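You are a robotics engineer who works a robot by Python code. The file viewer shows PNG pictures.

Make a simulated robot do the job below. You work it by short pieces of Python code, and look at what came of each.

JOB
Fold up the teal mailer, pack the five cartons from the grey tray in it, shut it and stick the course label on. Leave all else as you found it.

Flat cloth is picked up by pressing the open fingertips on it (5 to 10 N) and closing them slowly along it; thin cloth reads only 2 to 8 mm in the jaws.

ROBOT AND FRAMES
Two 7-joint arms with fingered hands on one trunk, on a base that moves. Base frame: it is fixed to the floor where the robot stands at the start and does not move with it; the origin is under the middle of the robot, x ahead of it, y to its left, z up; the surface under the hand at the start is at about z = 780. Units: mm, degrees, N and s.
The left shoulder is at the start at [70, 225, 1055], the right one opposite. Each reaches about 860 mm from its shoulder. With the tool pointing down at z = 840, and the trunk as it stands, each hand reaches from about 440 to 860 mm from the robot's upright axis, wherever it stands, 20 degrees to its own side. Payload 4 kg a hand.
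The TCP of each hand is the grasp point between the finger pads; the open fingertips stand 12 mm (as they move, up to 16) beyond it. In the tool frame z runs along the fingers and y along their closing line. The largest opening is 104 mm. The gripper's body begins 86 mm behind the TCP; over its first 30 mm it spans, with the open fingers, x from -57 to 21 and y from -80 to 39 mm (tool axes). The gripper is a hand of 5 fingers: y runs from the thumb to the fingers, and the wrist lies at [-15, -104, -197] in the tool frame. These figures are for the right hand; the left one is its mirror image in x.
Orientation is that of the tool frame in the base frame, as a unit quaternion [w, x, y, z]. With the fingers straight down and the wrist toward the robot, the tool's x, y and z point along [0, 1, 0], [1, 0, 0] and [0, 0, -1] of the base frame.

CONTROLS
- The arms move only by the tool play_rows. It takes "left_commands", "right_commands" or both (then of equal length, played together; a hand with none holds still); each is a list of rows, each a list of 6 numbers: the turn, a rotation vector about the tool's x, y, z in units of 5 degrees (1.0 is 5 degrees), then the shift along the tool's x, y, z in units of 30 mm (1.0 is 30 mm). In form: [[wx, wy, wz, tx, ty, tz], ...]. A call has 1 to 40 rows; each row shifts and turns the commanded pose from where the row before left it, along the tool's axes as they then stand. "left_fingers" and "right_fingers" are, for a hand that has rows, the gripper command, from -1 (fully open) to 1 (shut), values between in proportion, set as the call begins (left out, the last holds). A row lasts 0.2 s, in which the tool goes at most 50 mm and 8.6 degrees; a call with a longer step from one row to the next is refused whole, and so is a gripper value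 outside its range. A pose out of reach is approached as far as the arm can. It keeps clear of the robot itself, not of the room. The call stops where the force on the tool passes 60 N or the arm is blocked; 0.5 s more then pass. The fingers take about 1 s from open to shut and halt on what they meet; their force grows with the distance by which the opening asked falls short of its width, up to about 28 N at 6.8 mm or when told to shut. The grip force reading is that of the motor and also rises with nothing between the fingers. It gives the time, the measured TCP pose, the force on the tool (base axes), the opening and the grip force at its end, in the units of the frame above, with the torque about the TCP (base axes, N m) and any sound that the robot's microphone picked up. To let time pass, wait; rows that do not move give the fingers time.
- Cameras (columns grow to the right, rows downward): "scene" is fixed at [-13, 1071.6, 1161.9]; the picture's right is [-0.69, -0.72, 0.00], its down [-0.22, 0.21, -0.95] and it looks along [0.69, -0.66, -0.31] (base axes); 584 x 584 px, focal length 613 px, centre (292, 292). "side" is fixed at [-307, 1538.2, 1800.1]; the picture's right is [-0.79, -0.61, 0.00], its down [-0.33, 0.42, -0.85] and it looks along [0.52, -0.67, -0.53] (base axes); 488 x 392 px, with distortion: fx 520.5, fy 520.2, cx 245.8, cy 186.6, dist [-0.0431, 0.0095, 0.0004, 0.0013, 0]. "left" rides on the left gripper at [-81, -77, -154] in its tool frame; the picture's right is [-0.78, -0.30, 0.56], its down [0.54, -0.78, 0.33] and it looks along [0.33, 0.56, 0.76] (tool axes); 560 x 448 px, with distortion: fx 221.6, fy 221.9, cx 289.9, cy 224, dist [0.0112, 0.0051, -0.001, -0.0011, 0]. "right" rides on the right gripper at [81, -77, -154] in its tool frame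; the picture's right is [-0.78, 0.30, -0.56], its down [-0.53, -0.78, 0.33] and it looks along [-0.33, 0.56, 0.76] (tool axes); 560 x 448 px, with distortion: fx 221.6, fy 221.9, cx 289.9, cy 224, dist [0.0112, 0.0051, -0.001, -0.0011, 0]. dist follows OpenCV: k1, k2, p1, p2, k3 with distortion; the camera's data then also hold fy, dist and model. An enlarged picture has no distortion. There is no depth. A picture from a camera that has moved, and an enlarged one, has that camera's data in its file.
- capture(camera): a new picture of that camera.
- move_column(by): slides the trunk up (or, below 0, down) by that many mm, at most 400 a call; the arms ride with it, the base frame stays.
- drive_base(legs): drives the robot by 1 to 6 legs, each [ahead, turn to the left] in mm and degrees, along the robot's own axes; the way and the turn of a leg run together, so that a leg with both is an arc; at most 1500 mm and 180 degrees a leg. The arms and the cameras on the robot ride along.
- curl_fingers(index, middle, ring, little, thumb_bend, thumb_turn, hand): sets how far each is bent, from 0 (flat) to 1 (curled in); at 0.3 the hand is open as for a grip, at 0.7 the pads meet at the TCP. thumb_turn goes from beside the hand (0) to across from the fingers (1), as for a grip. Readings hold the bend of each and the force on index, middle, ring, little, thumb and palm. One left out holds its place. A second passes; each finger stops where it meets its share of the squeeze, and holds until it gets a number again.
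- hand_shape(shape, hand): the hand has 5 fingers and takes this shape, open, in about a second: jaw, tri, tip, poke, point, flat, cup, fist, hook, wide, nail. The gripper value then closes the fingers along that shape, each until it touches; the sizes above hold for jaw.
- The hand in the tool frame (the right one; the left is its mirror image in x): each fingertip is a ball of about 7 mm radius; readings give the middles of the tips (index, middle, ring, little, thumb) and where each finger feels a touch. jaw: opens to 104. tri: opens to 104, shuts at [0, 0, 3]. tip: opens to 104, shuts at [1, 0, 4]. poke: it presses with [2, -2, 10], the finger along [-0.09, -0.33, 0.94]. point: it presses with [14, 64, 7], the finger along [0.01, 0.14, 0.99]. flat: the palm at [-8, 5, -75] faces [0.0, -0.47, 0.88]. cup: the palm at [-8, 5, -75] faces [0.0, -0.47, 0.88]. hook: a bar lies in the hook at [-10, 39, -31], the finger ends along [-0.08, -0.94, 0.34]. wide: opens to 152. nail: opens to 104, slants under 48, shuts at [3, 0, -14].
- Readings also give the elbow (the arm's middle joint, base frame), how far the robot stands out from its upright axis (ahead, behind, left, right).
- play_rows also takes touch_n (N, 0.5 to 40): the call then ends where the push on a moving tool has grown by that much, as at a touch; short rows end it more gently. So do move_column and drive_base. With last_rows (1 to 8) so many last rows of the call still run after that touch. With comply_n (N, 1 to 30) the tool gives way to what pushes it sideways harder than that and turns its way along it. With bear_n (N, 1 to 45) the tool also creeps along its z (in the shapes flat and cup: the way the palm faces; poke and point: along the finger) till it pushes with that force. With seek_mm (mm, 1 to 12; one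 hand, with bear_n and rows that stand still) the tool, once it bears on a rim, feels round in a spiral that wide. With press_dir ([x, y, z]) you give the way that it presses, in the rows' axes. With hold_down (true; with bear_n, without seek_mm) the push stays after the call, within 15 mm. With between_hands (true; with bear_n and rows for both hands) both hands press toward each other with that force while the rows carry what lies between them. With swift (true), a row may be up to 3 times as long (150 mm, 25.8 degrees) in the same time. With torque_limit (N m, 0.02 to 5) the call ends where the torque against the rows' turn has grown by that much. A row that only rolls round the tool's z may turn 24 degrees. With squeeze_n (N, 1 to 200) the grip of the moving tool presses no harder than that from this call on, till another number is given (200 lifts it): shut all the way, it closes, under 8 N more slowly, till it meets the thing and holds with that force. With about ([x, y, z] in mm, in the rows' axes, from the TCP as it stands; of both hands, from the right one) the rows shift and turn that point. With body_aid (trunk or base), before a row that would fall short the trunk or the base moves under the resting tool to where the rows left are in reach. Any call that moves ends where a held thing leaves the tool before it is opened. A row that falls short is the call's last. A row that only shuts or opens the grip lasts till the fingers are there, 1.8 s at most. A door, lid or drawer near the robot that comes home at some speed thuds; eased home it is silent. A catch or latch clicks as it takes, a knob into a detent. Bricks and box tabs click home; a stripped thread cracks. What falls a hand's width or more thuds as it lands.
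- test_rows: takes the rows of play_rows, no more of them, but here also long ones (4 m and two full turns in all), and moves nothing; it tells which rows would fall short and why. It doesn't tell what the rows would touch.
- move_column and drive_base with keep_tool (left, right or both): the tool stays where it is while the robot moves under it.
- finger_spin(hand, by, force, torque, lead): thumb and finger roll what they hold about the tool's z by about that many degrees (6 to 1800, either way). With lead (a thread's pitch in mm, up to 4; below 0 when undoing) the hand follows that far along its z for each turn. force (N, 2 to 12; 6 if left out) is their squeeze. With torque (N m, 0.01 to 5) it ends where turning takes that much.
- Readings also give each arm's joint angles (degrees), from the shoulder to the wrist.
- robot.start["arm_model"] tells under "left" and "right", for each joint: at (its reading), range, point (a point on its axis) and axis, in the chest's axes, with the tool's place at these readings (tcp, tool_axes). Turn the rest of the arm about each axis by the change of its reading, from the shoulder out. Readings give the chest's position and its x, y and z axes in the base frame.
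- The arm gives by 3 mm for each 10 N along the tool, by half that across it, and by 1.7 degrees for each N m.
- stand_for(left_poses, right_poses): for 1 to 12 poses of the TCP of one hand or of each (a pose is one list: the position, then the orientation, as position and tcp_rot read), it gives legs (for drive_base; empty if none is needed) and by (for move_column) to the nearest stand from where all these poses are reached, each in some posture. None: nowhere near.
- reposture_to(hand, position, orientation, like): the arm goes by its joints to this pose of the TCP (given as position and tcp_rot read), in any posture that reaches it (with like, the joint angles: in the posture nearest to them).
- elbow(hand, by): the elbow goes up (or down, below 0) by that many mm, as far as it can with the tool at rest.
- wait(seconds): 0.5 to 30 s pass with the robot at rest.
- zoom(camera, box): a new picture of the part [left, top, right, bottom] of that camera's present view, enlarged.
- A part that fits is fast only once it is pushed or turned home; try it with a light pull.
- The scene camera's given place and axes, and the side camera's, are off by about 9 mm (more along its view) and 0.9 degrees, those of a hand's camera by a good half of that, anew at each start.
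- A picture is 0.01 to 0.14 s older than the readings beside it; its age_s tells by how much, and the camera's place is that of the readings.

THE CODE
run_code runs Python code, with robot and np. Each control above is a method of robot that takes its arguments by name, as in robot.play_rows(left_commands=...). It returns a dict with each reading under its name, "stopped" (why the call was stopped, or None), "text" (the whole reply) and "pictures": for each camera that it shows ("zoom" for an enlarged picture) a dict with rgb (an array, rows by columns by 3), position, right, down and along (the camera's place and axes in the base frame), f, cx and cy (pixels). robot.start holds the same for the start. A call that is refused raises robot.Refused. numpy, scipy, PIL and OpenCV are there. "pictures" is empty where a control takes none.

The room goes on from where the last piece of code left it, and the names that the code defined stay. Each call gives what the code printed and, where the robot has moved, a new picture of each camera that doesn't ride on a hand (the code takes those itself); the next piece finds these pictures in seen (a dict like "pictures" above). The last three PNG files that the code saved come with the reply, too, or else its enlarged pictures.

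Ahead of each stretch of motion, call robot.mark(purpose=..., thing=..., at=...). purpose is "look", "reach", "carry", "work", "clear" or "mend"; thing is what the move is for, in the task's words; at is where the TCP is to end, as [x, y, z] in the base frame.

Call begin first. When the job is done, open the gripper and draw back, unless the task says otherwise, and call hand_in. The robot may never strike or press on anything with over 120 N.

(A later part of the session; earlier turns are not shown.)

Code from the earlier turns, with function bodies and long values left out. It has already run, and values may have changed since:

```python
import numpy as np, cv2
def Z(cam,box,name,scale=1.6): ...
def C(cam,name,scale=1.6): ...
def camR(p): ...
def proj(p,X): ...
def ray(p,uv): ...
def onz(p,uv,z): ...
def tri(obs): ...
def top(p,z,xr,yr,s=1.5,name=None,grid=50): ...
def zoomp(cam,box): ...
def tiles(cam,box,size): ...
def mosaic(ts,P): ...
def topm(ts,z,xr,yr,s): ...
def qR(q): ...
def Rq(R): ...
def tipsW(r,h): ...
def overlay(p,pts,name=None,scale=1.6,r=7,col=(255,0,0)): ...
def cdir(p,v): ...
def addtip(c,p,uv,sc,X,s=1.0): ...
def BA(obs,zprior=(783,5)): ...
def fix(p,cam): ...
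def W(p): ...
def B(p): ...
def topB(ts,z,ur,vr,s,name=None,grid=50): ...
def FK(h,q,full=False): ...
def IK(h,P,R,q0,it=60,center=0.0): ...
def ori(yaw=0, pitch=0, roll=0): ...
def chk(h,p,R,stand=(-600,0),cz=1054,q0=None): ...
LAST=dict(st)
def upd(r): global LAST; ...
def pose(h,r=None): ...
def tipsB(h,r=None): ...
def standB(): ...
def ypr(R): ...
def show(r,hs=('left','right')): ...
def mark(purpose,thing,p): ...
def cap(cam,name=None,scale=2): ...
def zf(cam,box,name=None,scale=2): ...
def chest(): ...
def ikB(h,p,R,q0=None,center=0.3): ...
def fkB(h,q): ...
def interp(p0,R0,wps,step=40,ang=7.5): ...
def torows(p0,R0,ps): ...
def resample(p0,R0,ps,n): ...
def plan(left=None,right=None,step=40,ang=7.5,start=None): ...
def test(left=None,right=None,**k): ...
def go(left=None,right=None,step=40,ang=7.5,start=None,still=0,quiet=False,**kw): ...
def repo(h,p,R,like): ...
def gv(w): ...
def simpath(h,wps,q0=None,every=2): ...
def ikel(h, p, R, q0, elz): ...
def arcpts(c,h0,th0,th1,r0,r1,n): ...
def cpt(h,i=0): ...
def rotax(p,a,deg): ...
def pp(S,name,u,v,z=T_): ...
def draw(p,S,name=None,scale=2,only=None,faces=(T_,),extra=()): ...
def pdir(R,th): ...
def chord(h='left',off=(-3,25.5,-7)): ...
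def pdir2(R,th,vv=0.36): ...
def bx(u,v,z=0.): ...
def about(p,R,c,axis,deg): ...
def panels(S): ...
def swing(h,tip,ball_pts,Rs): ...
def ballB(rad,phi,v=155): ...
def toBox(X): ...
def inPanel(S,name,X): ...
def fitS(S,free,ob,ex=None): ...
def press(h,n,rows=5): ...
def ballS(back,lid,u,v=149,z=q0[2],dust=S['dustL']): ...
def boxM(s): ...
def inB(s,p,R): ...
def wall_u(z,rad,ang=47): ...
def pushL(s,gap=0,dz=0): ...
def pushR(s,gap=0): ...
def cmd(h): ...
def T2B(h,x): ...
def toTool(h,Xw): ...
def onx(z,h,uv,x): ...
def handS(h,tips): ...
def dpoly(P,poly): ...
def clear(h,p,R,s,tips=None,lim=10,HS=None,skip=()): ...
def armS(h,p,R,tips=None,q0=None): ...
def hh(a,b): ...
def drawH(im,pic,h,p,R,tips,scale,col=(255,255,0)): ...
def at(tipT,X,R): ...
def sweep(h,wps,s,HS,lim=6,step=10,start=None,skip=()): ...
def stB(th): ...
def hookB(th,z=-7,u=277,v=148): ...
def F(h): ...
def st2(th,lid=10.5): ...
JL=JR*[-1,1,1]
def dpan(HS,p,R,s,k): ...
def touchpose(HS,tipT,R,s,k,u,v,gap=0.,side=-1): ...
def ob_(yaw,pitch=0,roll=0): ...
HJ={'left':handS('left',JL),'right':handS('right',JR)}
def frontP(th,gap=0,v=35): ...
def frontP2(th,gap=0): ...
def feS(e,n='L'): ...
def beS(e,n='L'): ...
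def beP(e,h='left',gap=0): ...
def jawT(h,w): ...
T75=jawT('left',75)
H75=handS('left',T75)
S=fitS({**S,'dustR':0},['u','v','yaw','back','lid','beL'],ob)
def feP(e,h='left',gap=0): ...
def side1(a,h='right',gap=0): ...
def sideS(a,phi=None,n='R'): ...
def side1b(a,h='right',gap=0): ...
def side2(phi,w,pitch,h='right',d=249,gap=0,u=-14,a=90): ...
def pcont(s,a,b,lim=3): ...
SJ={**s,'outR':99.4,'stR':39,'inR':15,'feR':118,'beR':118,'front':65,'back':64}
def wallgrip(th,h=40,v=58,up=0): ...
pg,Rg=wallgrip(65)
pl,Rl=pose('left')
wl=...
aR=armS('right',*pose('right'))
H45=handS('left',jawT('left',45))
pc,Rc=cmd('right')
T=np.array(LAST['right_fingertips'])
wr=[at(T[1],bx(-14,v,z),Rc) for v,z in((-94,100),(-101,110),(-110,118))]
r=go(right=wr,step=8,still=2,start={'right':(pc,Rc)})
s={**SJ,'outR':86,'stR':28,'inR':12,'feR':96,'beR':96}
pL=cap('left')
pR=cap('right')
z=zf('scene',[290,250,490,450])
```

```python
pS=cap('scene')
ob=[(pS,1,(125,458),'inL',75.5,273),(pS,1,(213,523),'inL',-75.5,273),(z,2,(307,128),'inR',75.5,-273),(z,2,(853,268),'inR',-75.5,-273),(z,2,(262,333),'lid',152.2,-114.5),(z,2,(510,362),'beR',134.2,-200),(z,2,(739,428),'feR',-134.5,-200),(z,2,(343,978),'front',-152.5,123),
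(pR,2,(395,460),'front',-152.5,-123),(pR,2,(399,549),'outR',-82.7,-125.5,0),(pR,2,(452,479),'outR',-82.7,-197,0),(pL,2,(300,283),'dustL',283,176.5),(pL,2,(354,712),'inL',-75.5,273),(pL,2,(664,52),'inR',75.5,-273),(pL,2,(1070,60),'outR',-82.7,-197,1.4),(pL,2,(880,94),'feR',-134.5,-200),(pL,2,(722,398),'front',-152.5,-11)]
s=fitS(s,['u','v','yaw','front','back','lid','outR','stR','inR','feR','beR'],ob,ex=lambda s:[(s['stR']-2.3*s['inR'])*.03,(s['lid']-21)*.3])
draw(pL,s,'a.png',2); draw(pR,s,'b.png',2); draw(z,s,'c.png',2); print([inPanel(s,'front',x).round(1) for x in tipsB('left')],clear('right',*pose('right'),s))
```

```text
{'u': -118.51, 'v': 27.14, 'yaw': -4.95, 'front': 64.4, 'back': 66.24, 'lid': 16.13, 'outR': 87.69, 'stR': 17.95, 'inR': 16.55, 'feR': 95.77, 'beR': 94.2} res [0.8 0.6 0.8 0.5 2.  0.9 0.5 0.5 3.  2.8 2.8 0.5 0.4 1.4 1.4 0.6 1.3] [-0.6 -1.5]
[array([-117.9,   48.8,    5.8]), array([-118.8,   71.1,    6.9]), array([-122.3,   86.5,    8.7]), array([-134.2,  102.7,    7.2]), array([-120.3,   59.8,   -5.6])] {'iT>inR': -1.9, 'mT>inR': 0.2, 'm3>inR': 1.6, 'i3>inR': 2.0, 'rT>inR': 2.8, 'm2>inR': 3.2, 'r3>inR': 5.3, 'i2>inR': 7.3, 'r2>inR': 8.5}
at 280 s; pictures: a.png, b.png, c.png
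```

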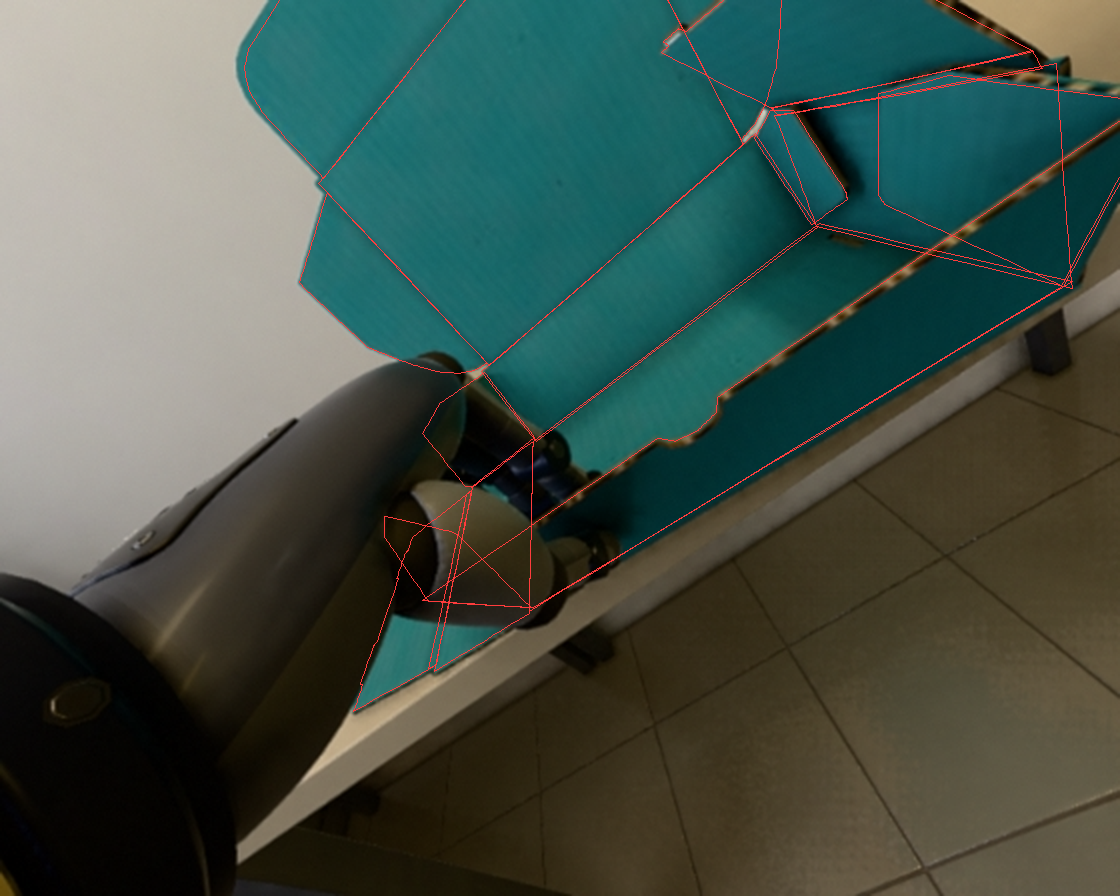

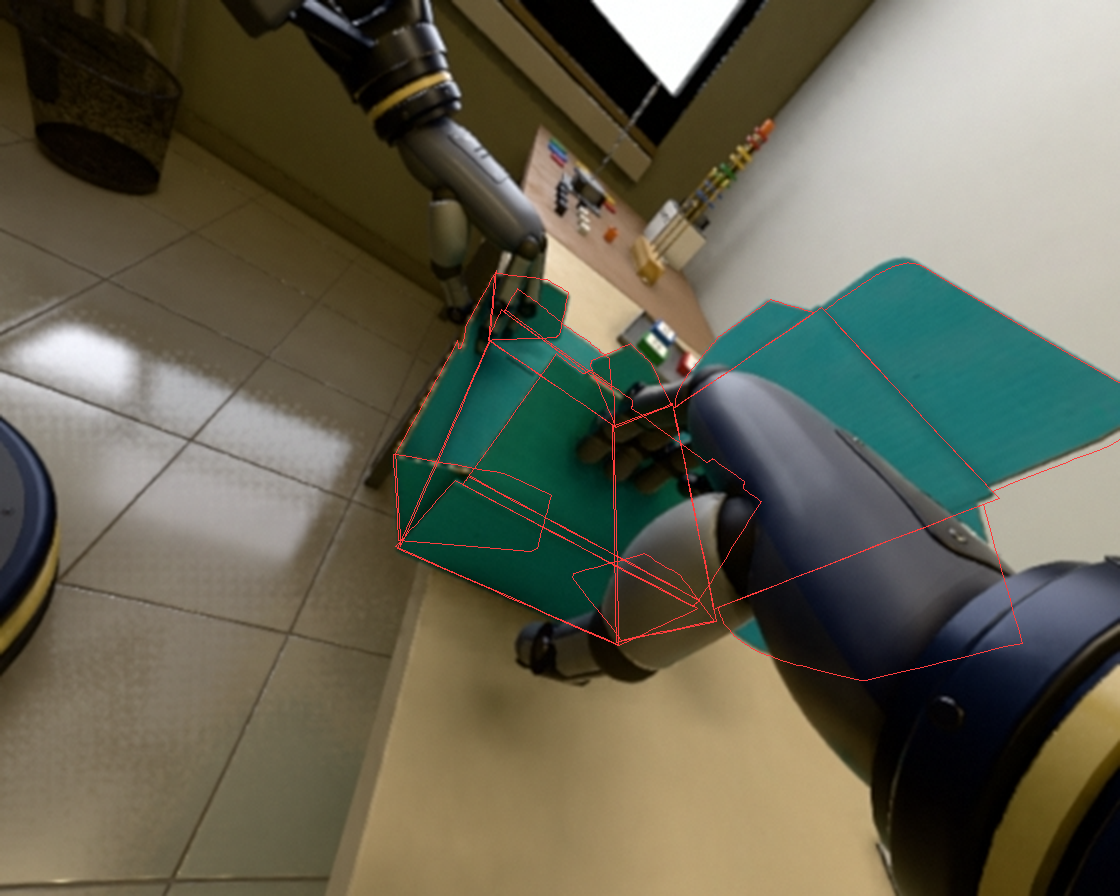

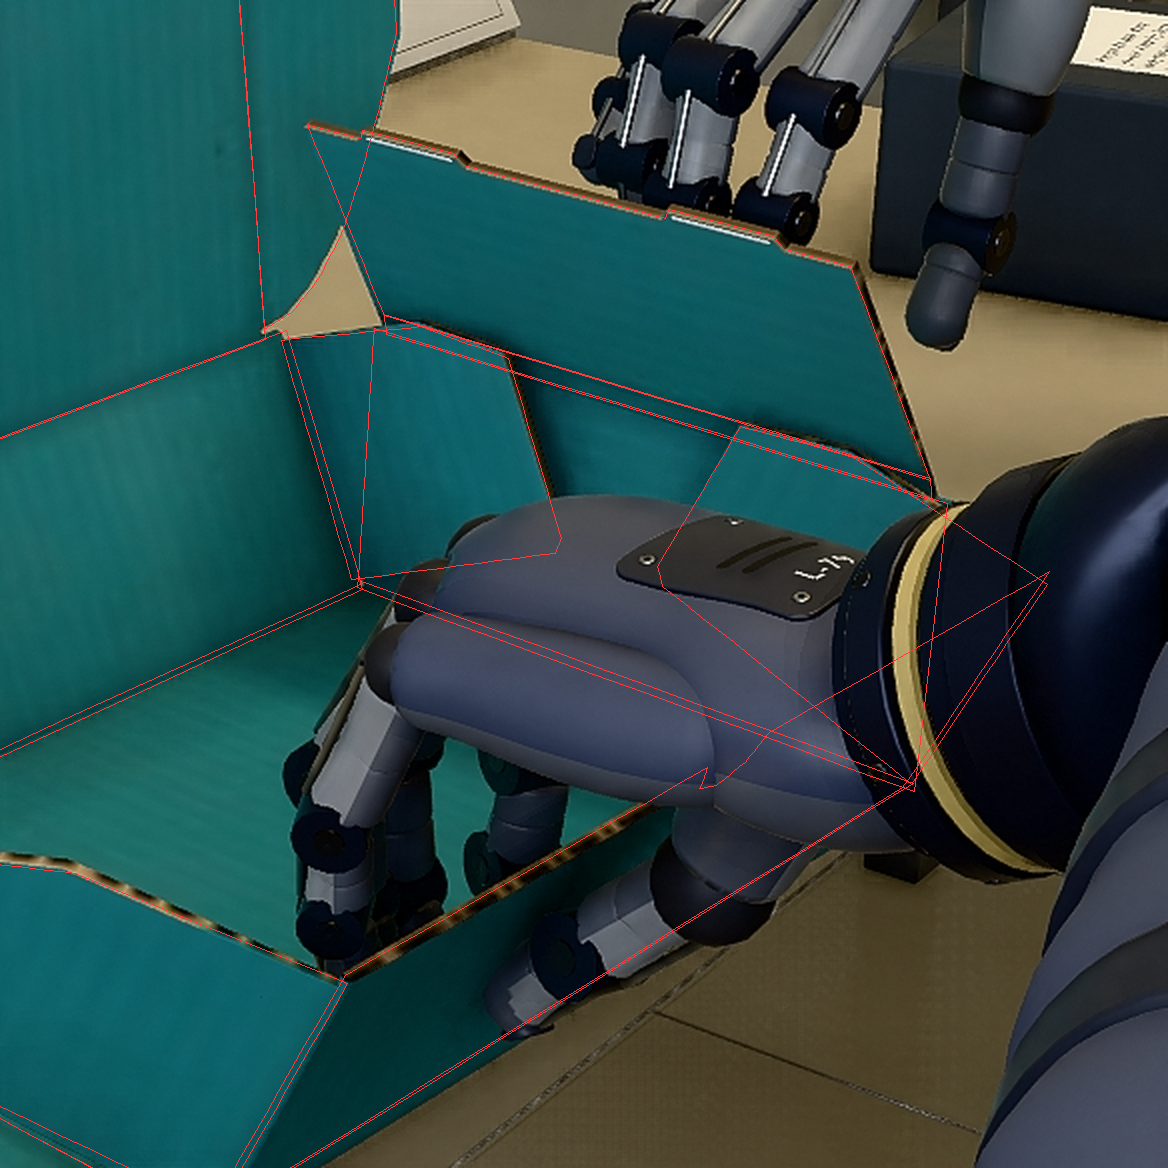

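```python
S.update(u=s['u'],v=s['v'],yaw=s['yaw'])
pl,Rl=pose('left'); x=inPanel(s,'front',pl); print(x)
def wg(th,dp,dz=0): return pp({**S,'front':th},'front',x[0],x[1],x[2])+[0,0,dz],ori(-6.5,90-th-dp)
wl=[wg(65,4),wg(68,8,-1),wg(74,8,-1),wg(80,8,-1.5),wg(85,8,-2),wg(89,8,-2)]
print([clear('left',*w,{**s,'front':th}) for w,th in((wl[-1],89),)])
mark('mend','teal mailer',wl[-1][0])
r=go(left=wl,step=8,ang=4,still=2); print(F('right'))
s={**s,'front':88,'feR':90}
pL=cap('left'); draw(pL,s,'a.png',2); pR=cap('right'); draw(pR,s,'b.png',2); z=zf('scene',[200,220,520,540]); draw(z,s,'c.png',2)
```

```text
[-123.    60.5    2.8]
[{'iT>front': -4.6, 'mT>front': -3.5, 'tT>front': -2.4, 't2>front': -2.0, 'lT>front': -1.6, 'rT>front': -1.5, 'i3>front': -1.0, 'l3>front': 0.9, 'm3>front': 1.6, 'i2>front': 3.8, 'r3>front': 3.8, 'l2>front': 4.2, 'm2>front': 8.9}]
t 282.5 stopped: None | stand [-722.4    4.5    0.7] cz 1115.2
  left p [-193.1   93.6   41.3] ypr [-6.8 -7.1 -0.2] F [ 0.2 -0.4  4.1] w 0.5 ff [13.0, 6.2, 0.8, 0.1, 20.0, 0.0] q [ 57.  31. -64. 108.  39. -88.  57.] el [-409.  387.  184.]
  > left_mean force: [-0.07, -0.34, 4.24]
  > left_touch: [[-3.1, 1.3, 4.9], [10.4, 0.9, 5.5], [26.5, -1.0, 1.2], -, [1.4, -3.5, 2.7]]
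  > right_mean force: [-0.16, -0.86, 0.93]
  > right_touch: [[8.8, 47.4, 11.5], -, -, -, -]
  > left joints allow a turn about the tool's z of: [200.0, -130.0]
[-0.1 -1.2 -0.7]
at 282 s; pictures: scene, side, a.png, b.png, c.png
```

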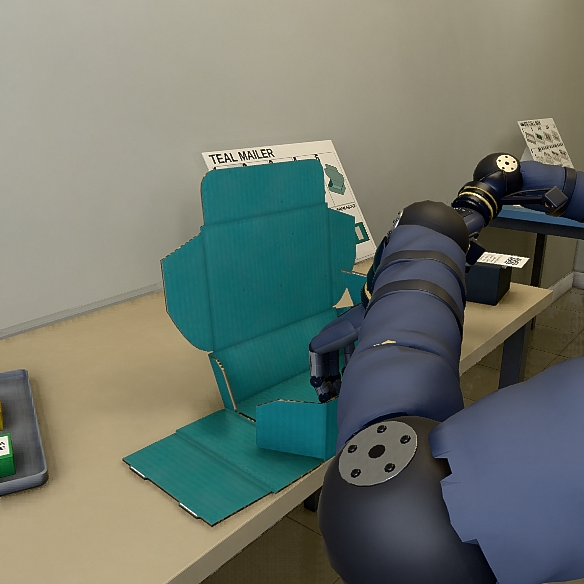

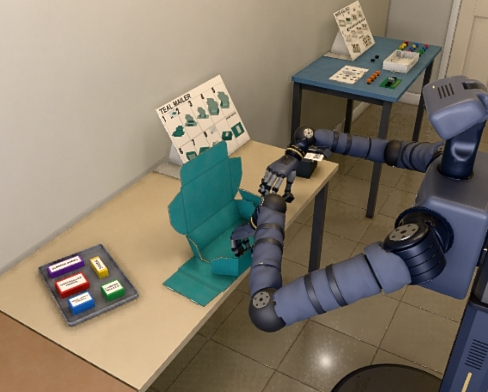

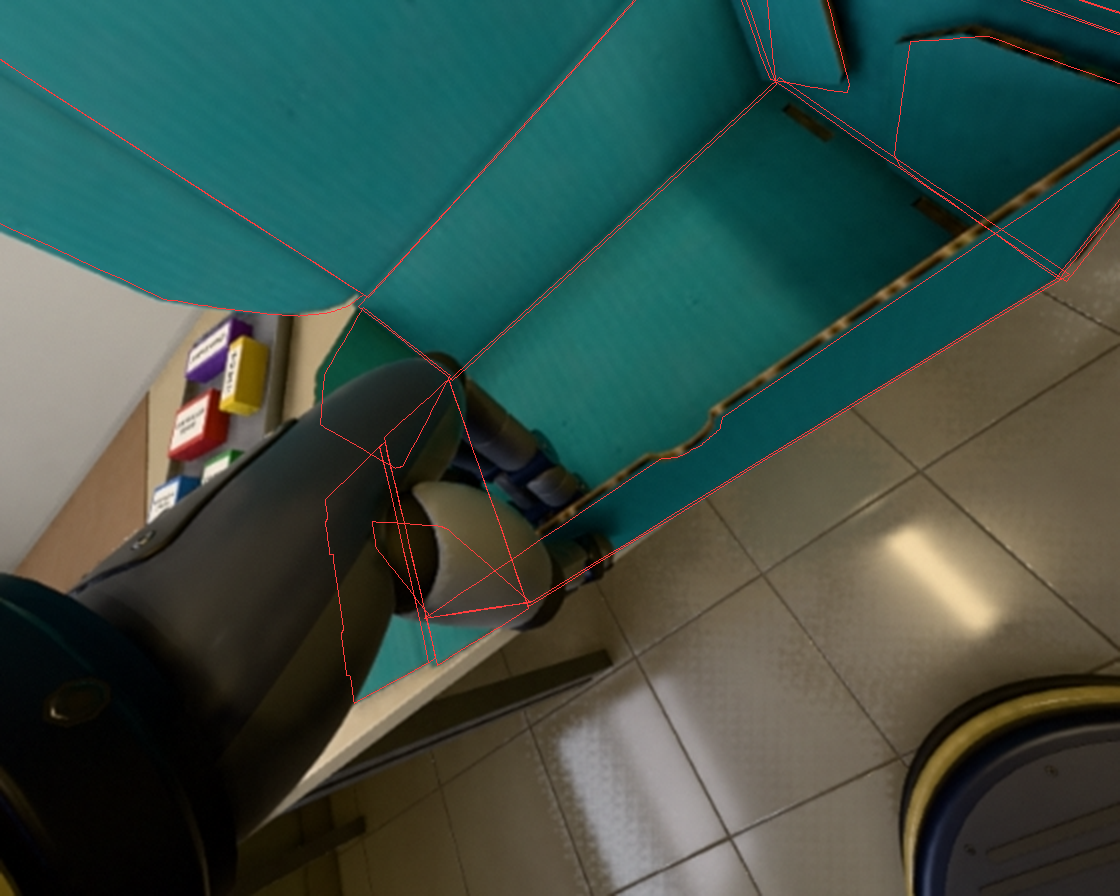

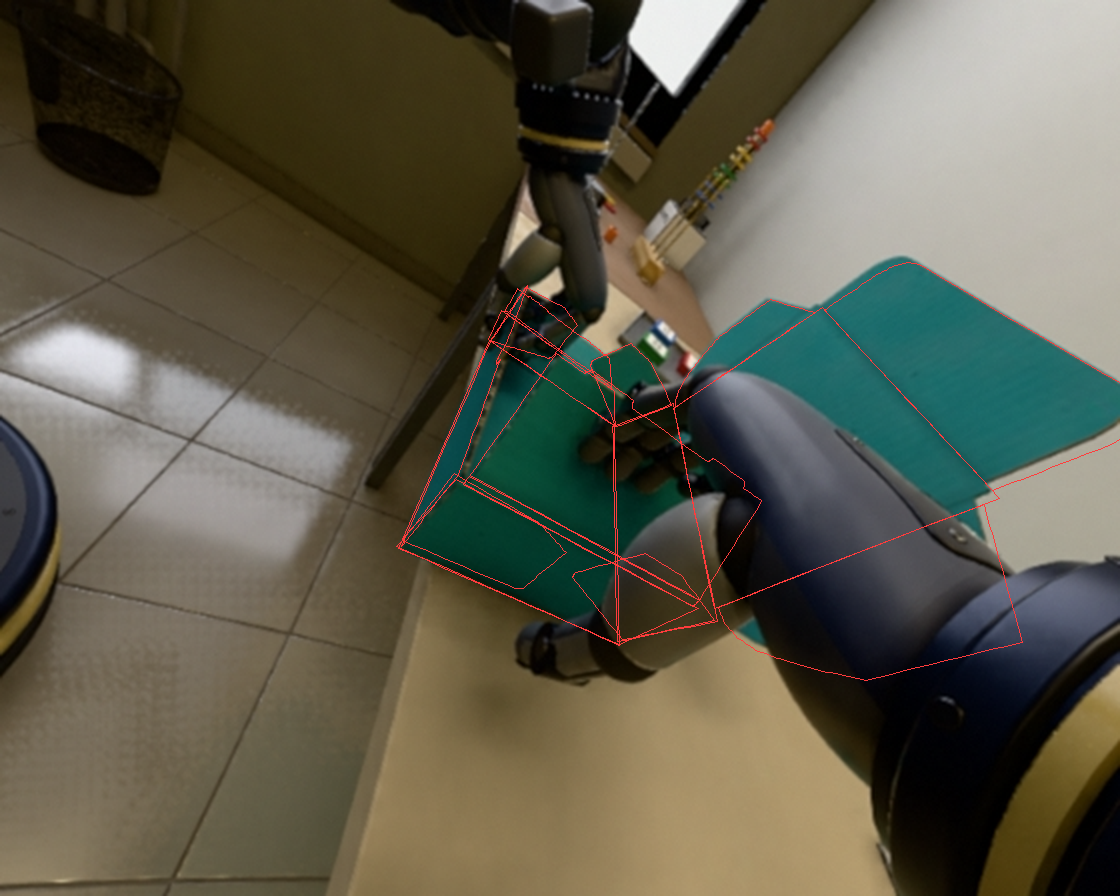

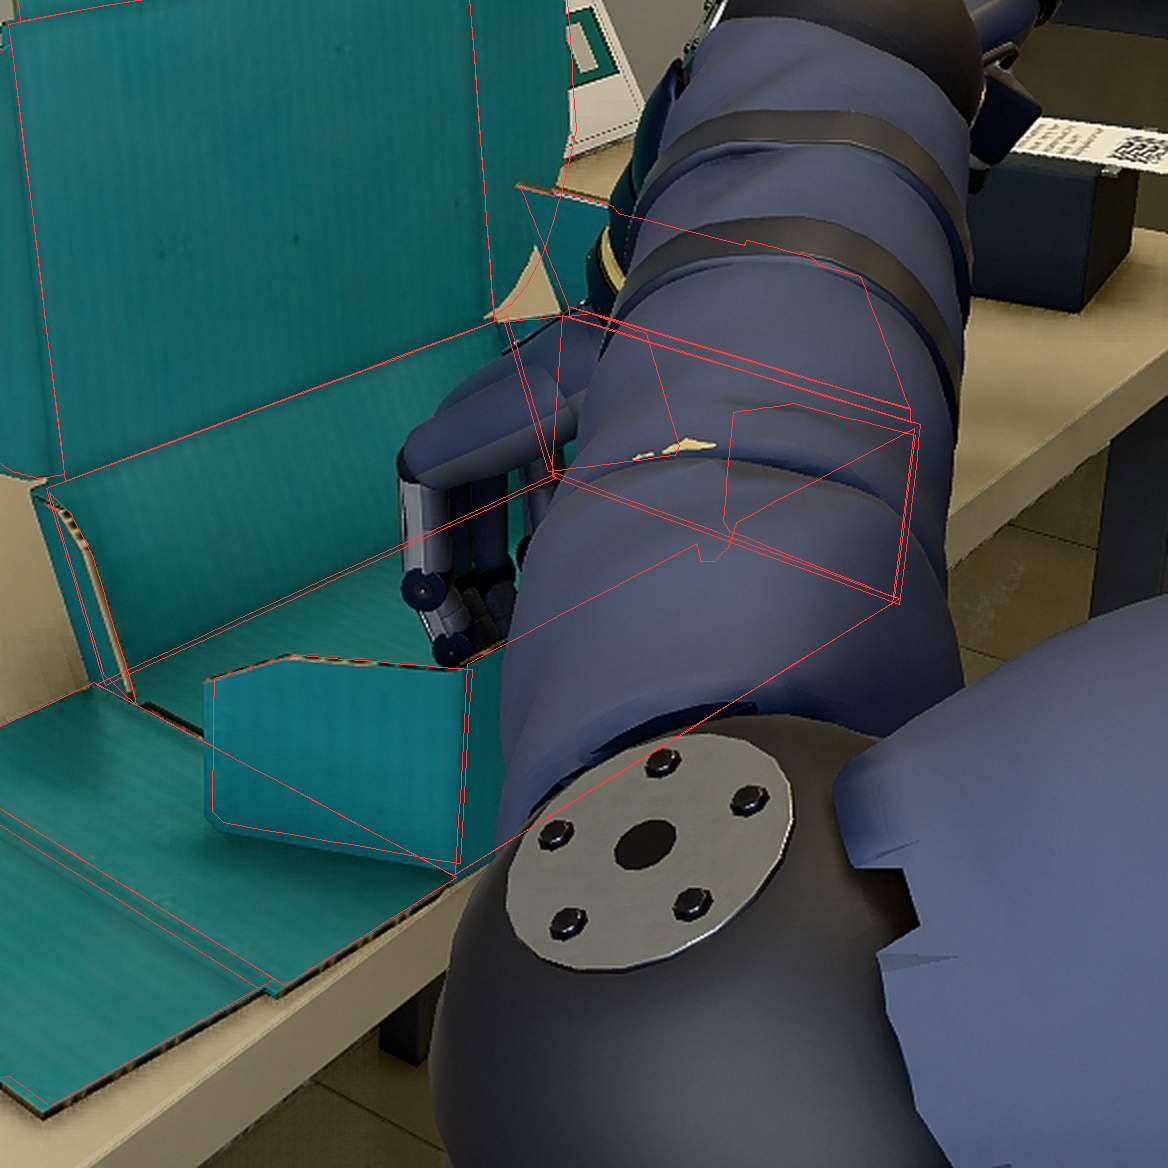

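```python
def side2(phi,w,pitch,h='right',d=249,gap=0,u=-14,a=90,st=None):
    n,sg=('L',1) if h=='left' else ('R',-1); T=jawT(h,w); T[:4,2]-=2
    st=np.interp(phi,[0,35,60,120,180],[0,20,38,75,90]) if st is None else st
    return touchpose(handS(h,T),T[1],ob_(-sg*90,pitch),{**S,'out'+n:a,'st'+n:st,'in'+n:phi-st+90-a},'in'+n,u,sg*d,gap)
wr=[side2(ph,75,20,d=d,u=-20) for ph,d in((40,246),(48,247),(56,247),(65,246))]
print([toBox(w[0]+w[1]@jawT('right',75)[1]).round(1) for w in wr],toBox(tipsB('right')[1]),min(hh(armS('right',*w),armS('left',*pose('left'))) for w in wr))
mark('work','teal mailer',wr[-1][0])
r=go(right=wr,step=8,still=2); print(F('left'))
s={**s,'front':89,'outR':90,'stR':38,'inR':22,'beR':106}
pL=cap('left'); draw(pL,s,'a.png',2); pR=cap('right'); draw(pR,s,'b.png',2); zs=zf('side',[200,150,320,270]); draw(zs,s,'c.png',2)
```

```text
[array([ -20. , -101.2,  114.9]), array([-20. , -94.8, 112. ]), array([-20. , -89.6, 107.5]), array([-20. , -85.5, 101.4])] [ -22.2 -111.2  119.8] (108, 'm2', 'palm')
t 284.2 stopped: None | stand [-722.4    4.5    0.7] cz 1115.2
  right p [-159.9 -100.3   94.4] ypr [85.1 20.  -0.1] F [-0.6 -2.9  3.1] w 75.1 ff [3.3, 0.1, 0.0, 0.0, 0.1, 0.0] q [ 54.  40. -50.  84. 108. -67. -58.] el [-428. -414.  195.]
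  > left_mean force: [-0.44, 2.38, 5.01]
  > left_touch: [[-7.8, 0.9, 5.8], [10.9, 0.3, 4.8], [27.4, -1.5, 1.6], -, [-2.0, -3.1, 2.2]]
  > right_mean force: [0.57, -2.54, 2.46]
  > right_touch: [[10.2, 47.1, 11.3], -, -, -, -]
  > right joints allow a turn about the tool's z of: [200.0, -120.0]
[0.5 2.2 5.4]
at 284 s; pictures: scene, side, a.png, b.png, c.png
```

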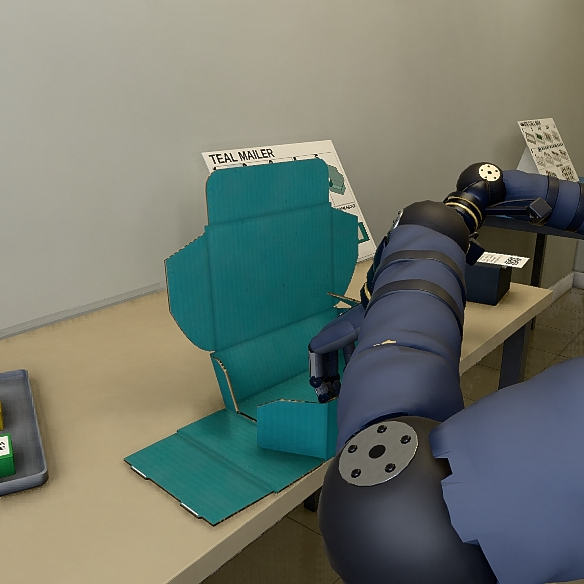

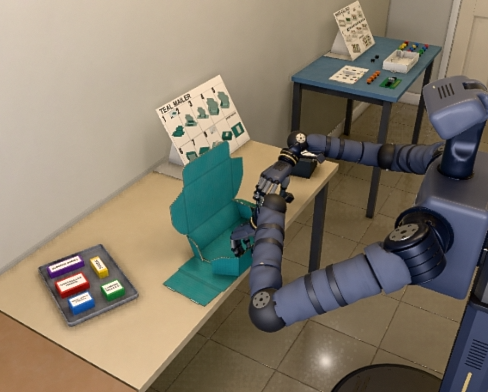

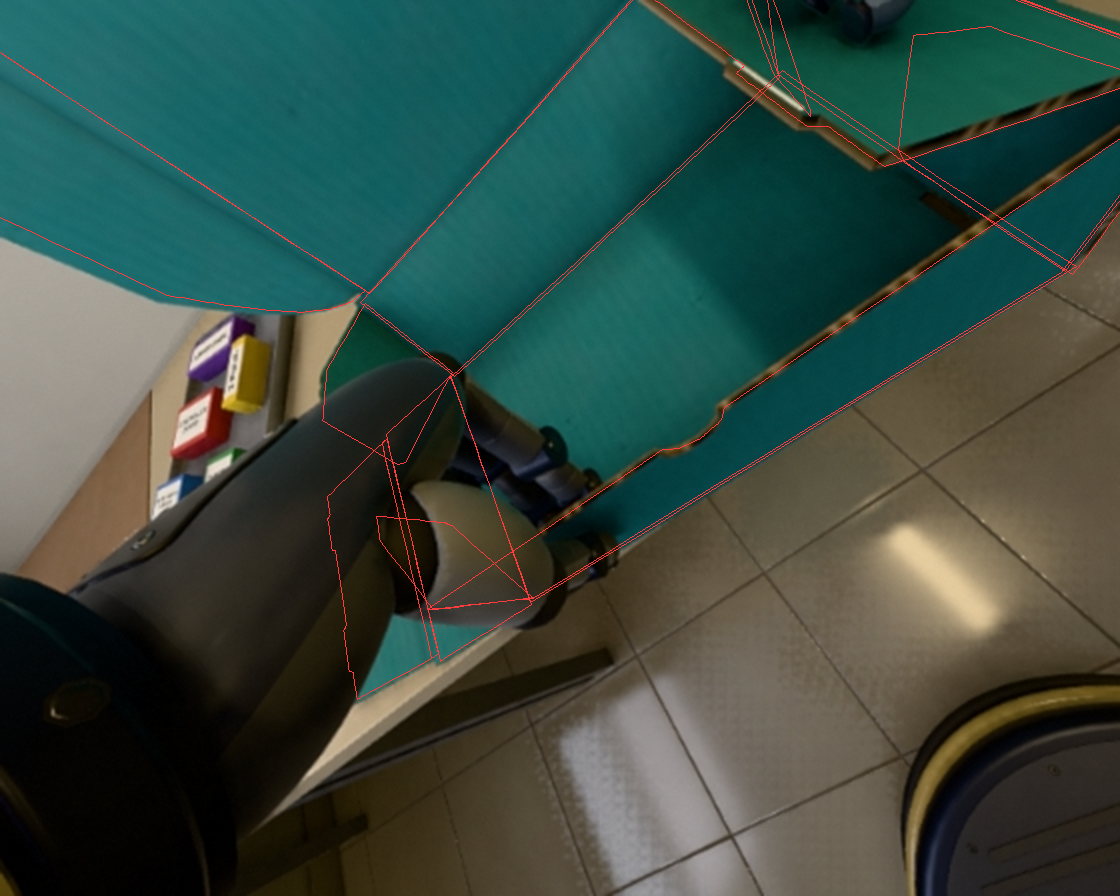

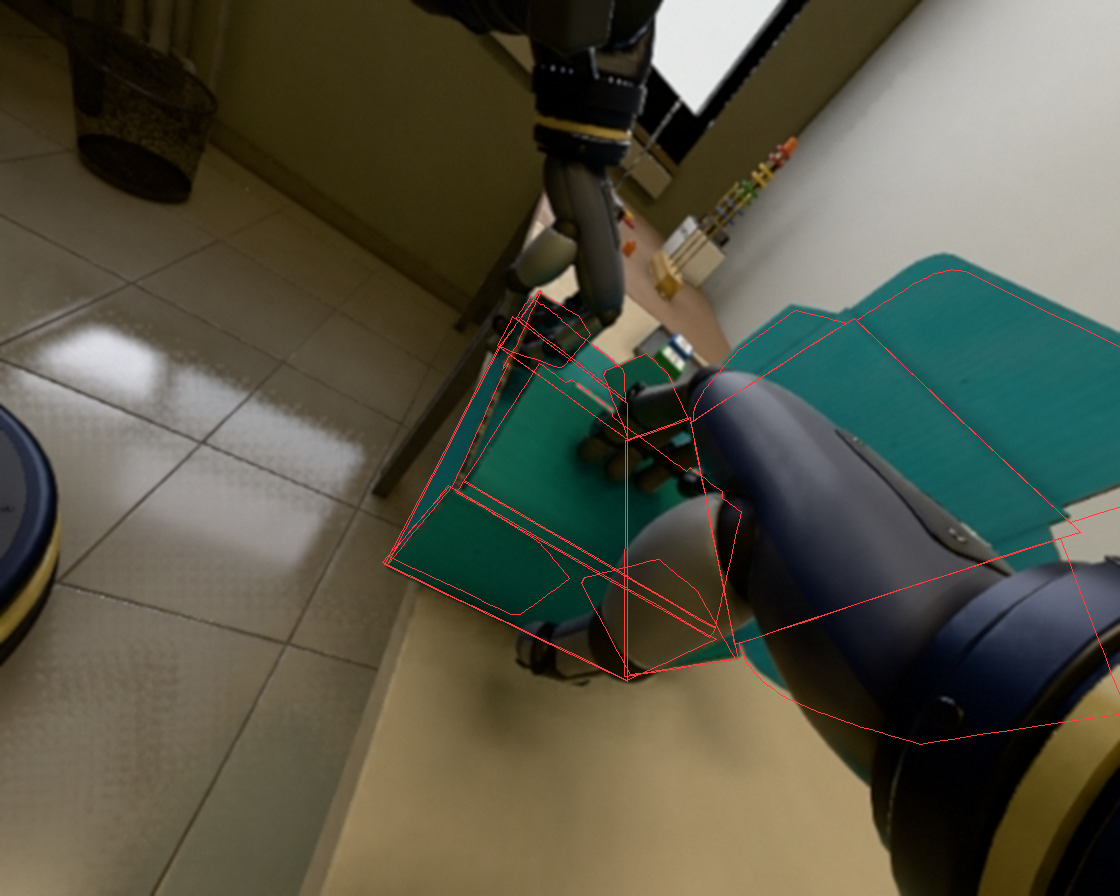

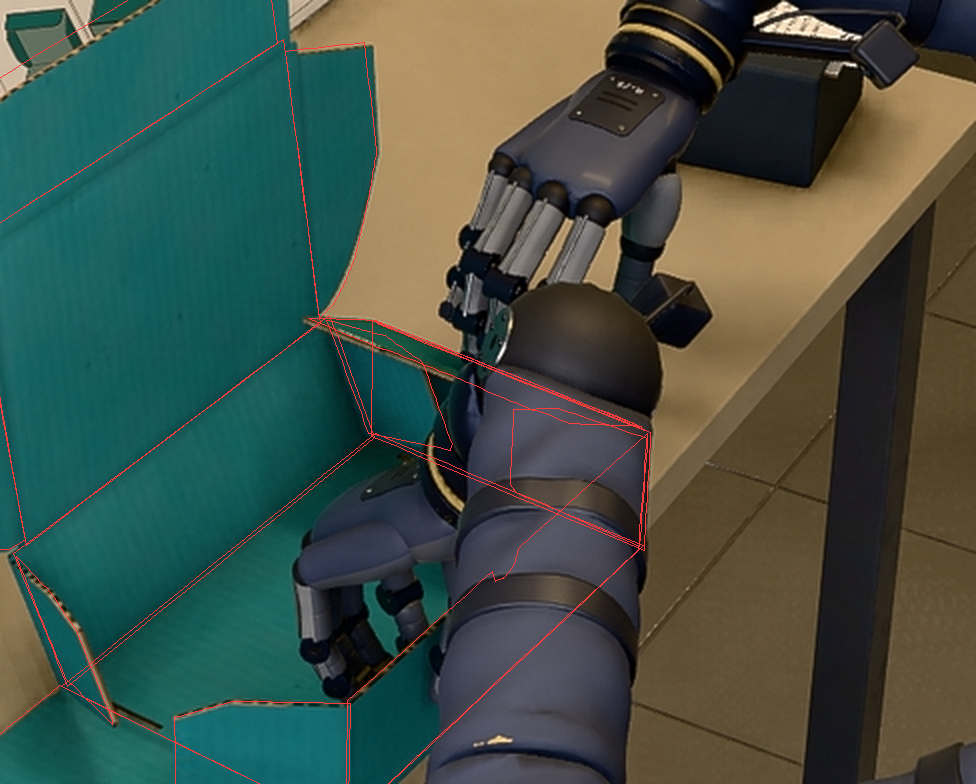

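```python
pc,Rc=cmd('right'); Mb=boxM(S)[:3,:3]
r=go(right=[(pc+Mb@np.array(d),Rc) for d in([0,-1,-3],[0,-1.5,-6.5])],step=4,still=2,start={'right':(pc,Rc)}); print(F('left'))
SH={**s,'front':88,'back':64.5,'lid':18,'stR':42,'inR':23,'beR':108}
def pullS(th): return {**SH,'back':th,'lid':18+9*np.clip((th-64.5)/18,0,1),'dustL':3+2*np.clip((th-64.5)/18,0,1),'beR':np.interp(th,[64.5,84],[108,91])}
def pullP(th,gap=0): return touchpose(HJ['left'],JL[0],ob_(-28,np.interp(th,[64,88],[2,8])),pullS(th),'dustL',268,155,gap)
for th in(64.5,72,80,84,88):
    p,R=pullP(th); q,e,_,_=ikB('left',p,R,center=.05); print(th,p.round(),q.round(),round(e,1),dpan(HJ['left'],p,R,pullS(th),'dustL')[1:],clear('left',p,R,pullS(th),HS=HJ['left'],lim=6),{k:v for k,v in clear('right',*pose('right'),pullS(th),lim=15).items() if 'inR' not in k},pcont(pullS(th),'inR','lid')[2])
pl,Rl=pose('left'); ph,Rh=pullP(64.5,gap=8)
wl=[(pl+[0,0,20],Rl),(pl+[8,10,58],ob_(-4,-4)),(np.array([-120,195,150.]),ob_(-18,0)),(ph+[-25,48,4],ob_(-26,2)),(ph+[4,30,0],Rh),(ph,Rh)]
sweep('left',wl[1:],SH,HJ['left'],lim=9,start=wl[0])
print(robot.test_rows(**plan(left=wl+[pullP(86)],step=300,ang=60))['text'][:200])
pL=cap('left'); draw(pL,SH,'a.png',2)
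```

```text
t 285.5 stopped: None | stand [-722.4    4.5    0.7] cz 1115.2
  right p [-160.5 -101.2   89.5] ypr [85.  20.4 -0.1] F [-0.5 -0.7  5. ] w 75.6 ff [0.0, 4.4, 0.0, 0.0, 0.1, 0.0] q [ 54.  39. -49.  83. 108. -67. -59.] el [-428. -416.  190.]
  > left_mean force: [-0.57, -0.11, 3.68]
  > left_touch: [[-5.6, 1.0, 4.8], [12.0, -0.1, 5.6], [27.0, -0.9, 0.3], -, [-1.8, -3.0, 2.3]]
  > right_mean force: [0.15, -1.08, 4.24]
  > right_touch: [-, [-7.4, 45.9, 11.9], -, -, -]
  > right joints allow a turn about the tool's z of: [200.0, -120.0]
[0.5 1.8 3.9]
64.5 [ -9. 207. 179.] [ 77.  31. -56.  63.  72. -70.  -8.] 0.0 ('i2', array([295.2, 155.6,  -6.6])) {'i2>dustL': 0.0, 'i3>dustL': 4.5} {} 33.3
72 [-46. 210. 184.] [ 73.  38. -55.  77.  72. -70.  -2.] 0.0 ('i2', array([290.4, 155.4,  -7.8])) {'i2>dustL': 0.0, 'i3>dustL': 2.0, 'iT>dustL': 4.6} {} 22.6
80 [-84. 213. 181.] [ 70.  45. -54.  90.  72. -68.   4.] 0.0 ('i2', array([290.8, 155.5,  -7.8])) {'i2>dustL': 0.0, 'iT>dustL': 0.6, 'i3>dustL': 0.9} {} 6.0
84 [-100.  215.  178.] [ 68.  48. -54.  95.  71. -66.   6.] 0.0 ('iT', array([268., 155.,  -7.])) {'iT>dustL': 0.0, 'i3>dustL': 0.9, 'i2>dustL': 1.2} {} -1.4
88 [-112.  216.  174.] [ 66.  50. -53.  98.  71. -65.   8.] 0.0 ('iT', array([268., 155.,  -7.])) {'iT>dustL': 0.0, 'i3>dustL': 1.2, 'i2>dustL': 2.5} {'palm>dustR': 6.8, 'l1>dustR': 11.1} -1.3
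left sweep {'i2>dustL': (8.0, '38/38')}
every row is in reach
left fingertips at the last pose, as now bent (base frame): [[466.0, 710.0, 948.0], [473.0, 726.0, 949.0], [479.0, 741.0, 953.0], [483.0, 755.0, 966.0], [457.0, 720.0, 949.0]]
at 285 s; pictures: scene, side, a.png
```

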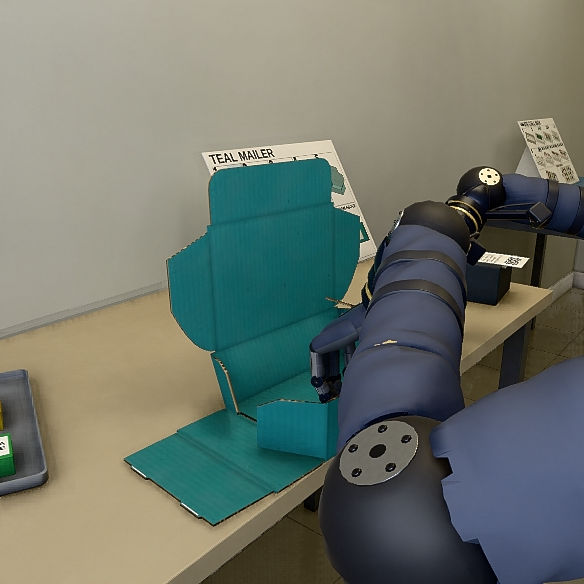

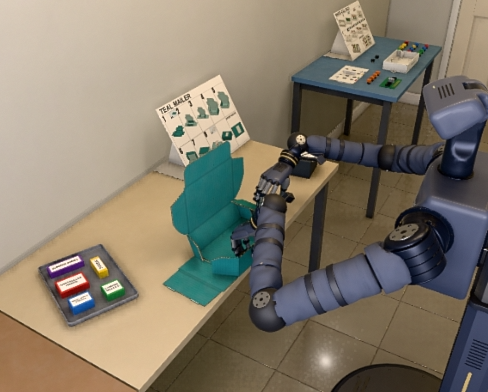

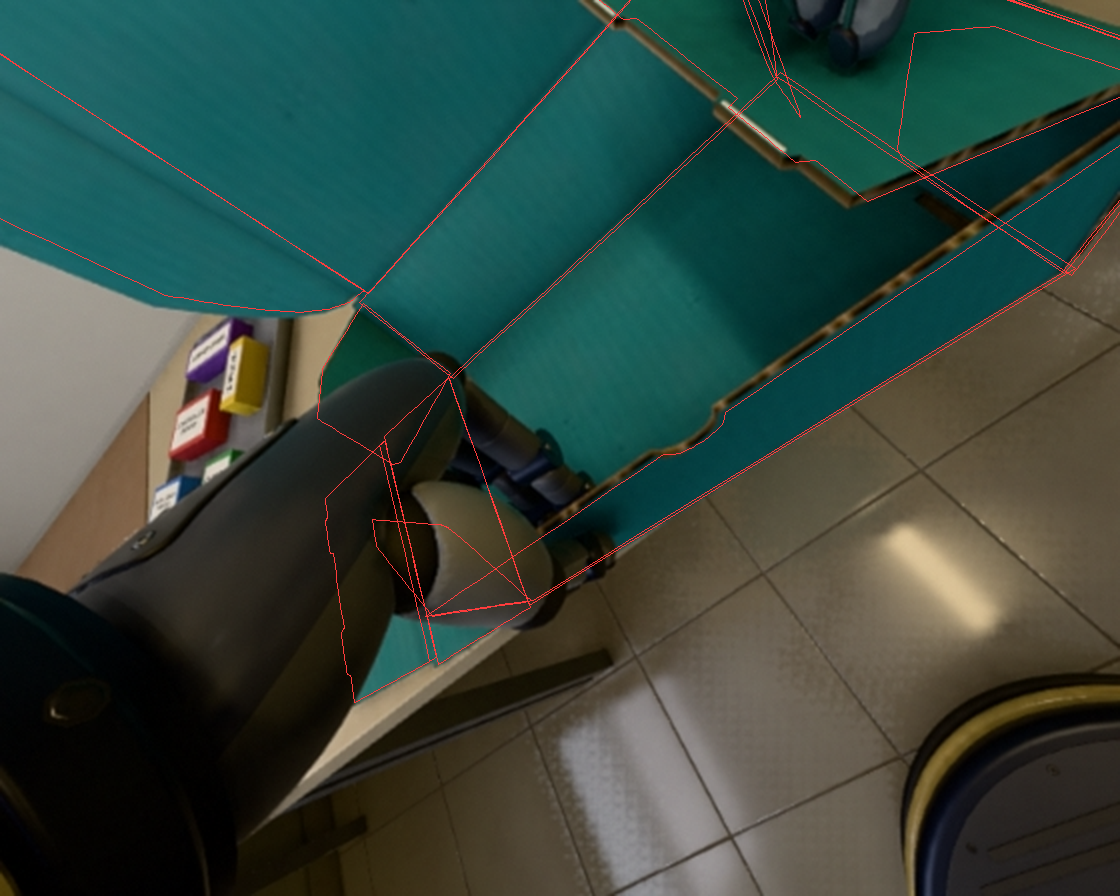

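```python
mark('clear','teal mailer',wl[1][0])
r=upd(robot.play_rows(left_commands=[[0]*6],left_fingers=gv(25),squeeze_n=200)); print(r['stopped'])
SH['back']=66; ph,Rh=pullP(64.5,gap=6)
wl=[(pl+[0,0,20],Rl),(pl+[8,10,58],ob_(-4,-4)),(np.array([-120,195,150.]),ob_(-18,0)),(ph+[-25,48,4],ob_(-26,2)),(ph+[4,30,0],Rh),(ph,Rh)]
mark('reach','teal mailer',ph)
r=go(left=wl,step=32,left_fingers=-1); print(F('right'))
pL=cap('left'); draw(pL,SH,'a.png',2); pR=cap('right'); draw(pR,SH,'b.png',2); zs=zf('side',[190,150,310,270]); draw(zs,SH,'c.png',2)
```

```text
None
t 290.6 stopped: None | stand [-722.4    4.5    0.7] cz 1116.3
  left p [ -2.2 207.7 177.6] ypr [-32.8   2.4  -0.1] F [-0.2  0.3  1.1] w 95.7 ff [0.0, 0.0, 0.0, 0.0, 0.0, 0.0] q [ 75.  29. -51.  61.  69. -71. -10.] el [-367.  377.  273.]
  > right_touch: [-, [-8.2, 44.2, 12.5], -, -, -]
  > left joints allow a turn about the tool's z of: [40.0, -120.0]
[ 0.9 -0.9  2.6]
at 294 s; pictures: scene, side, a.png, b.png, c.png
```

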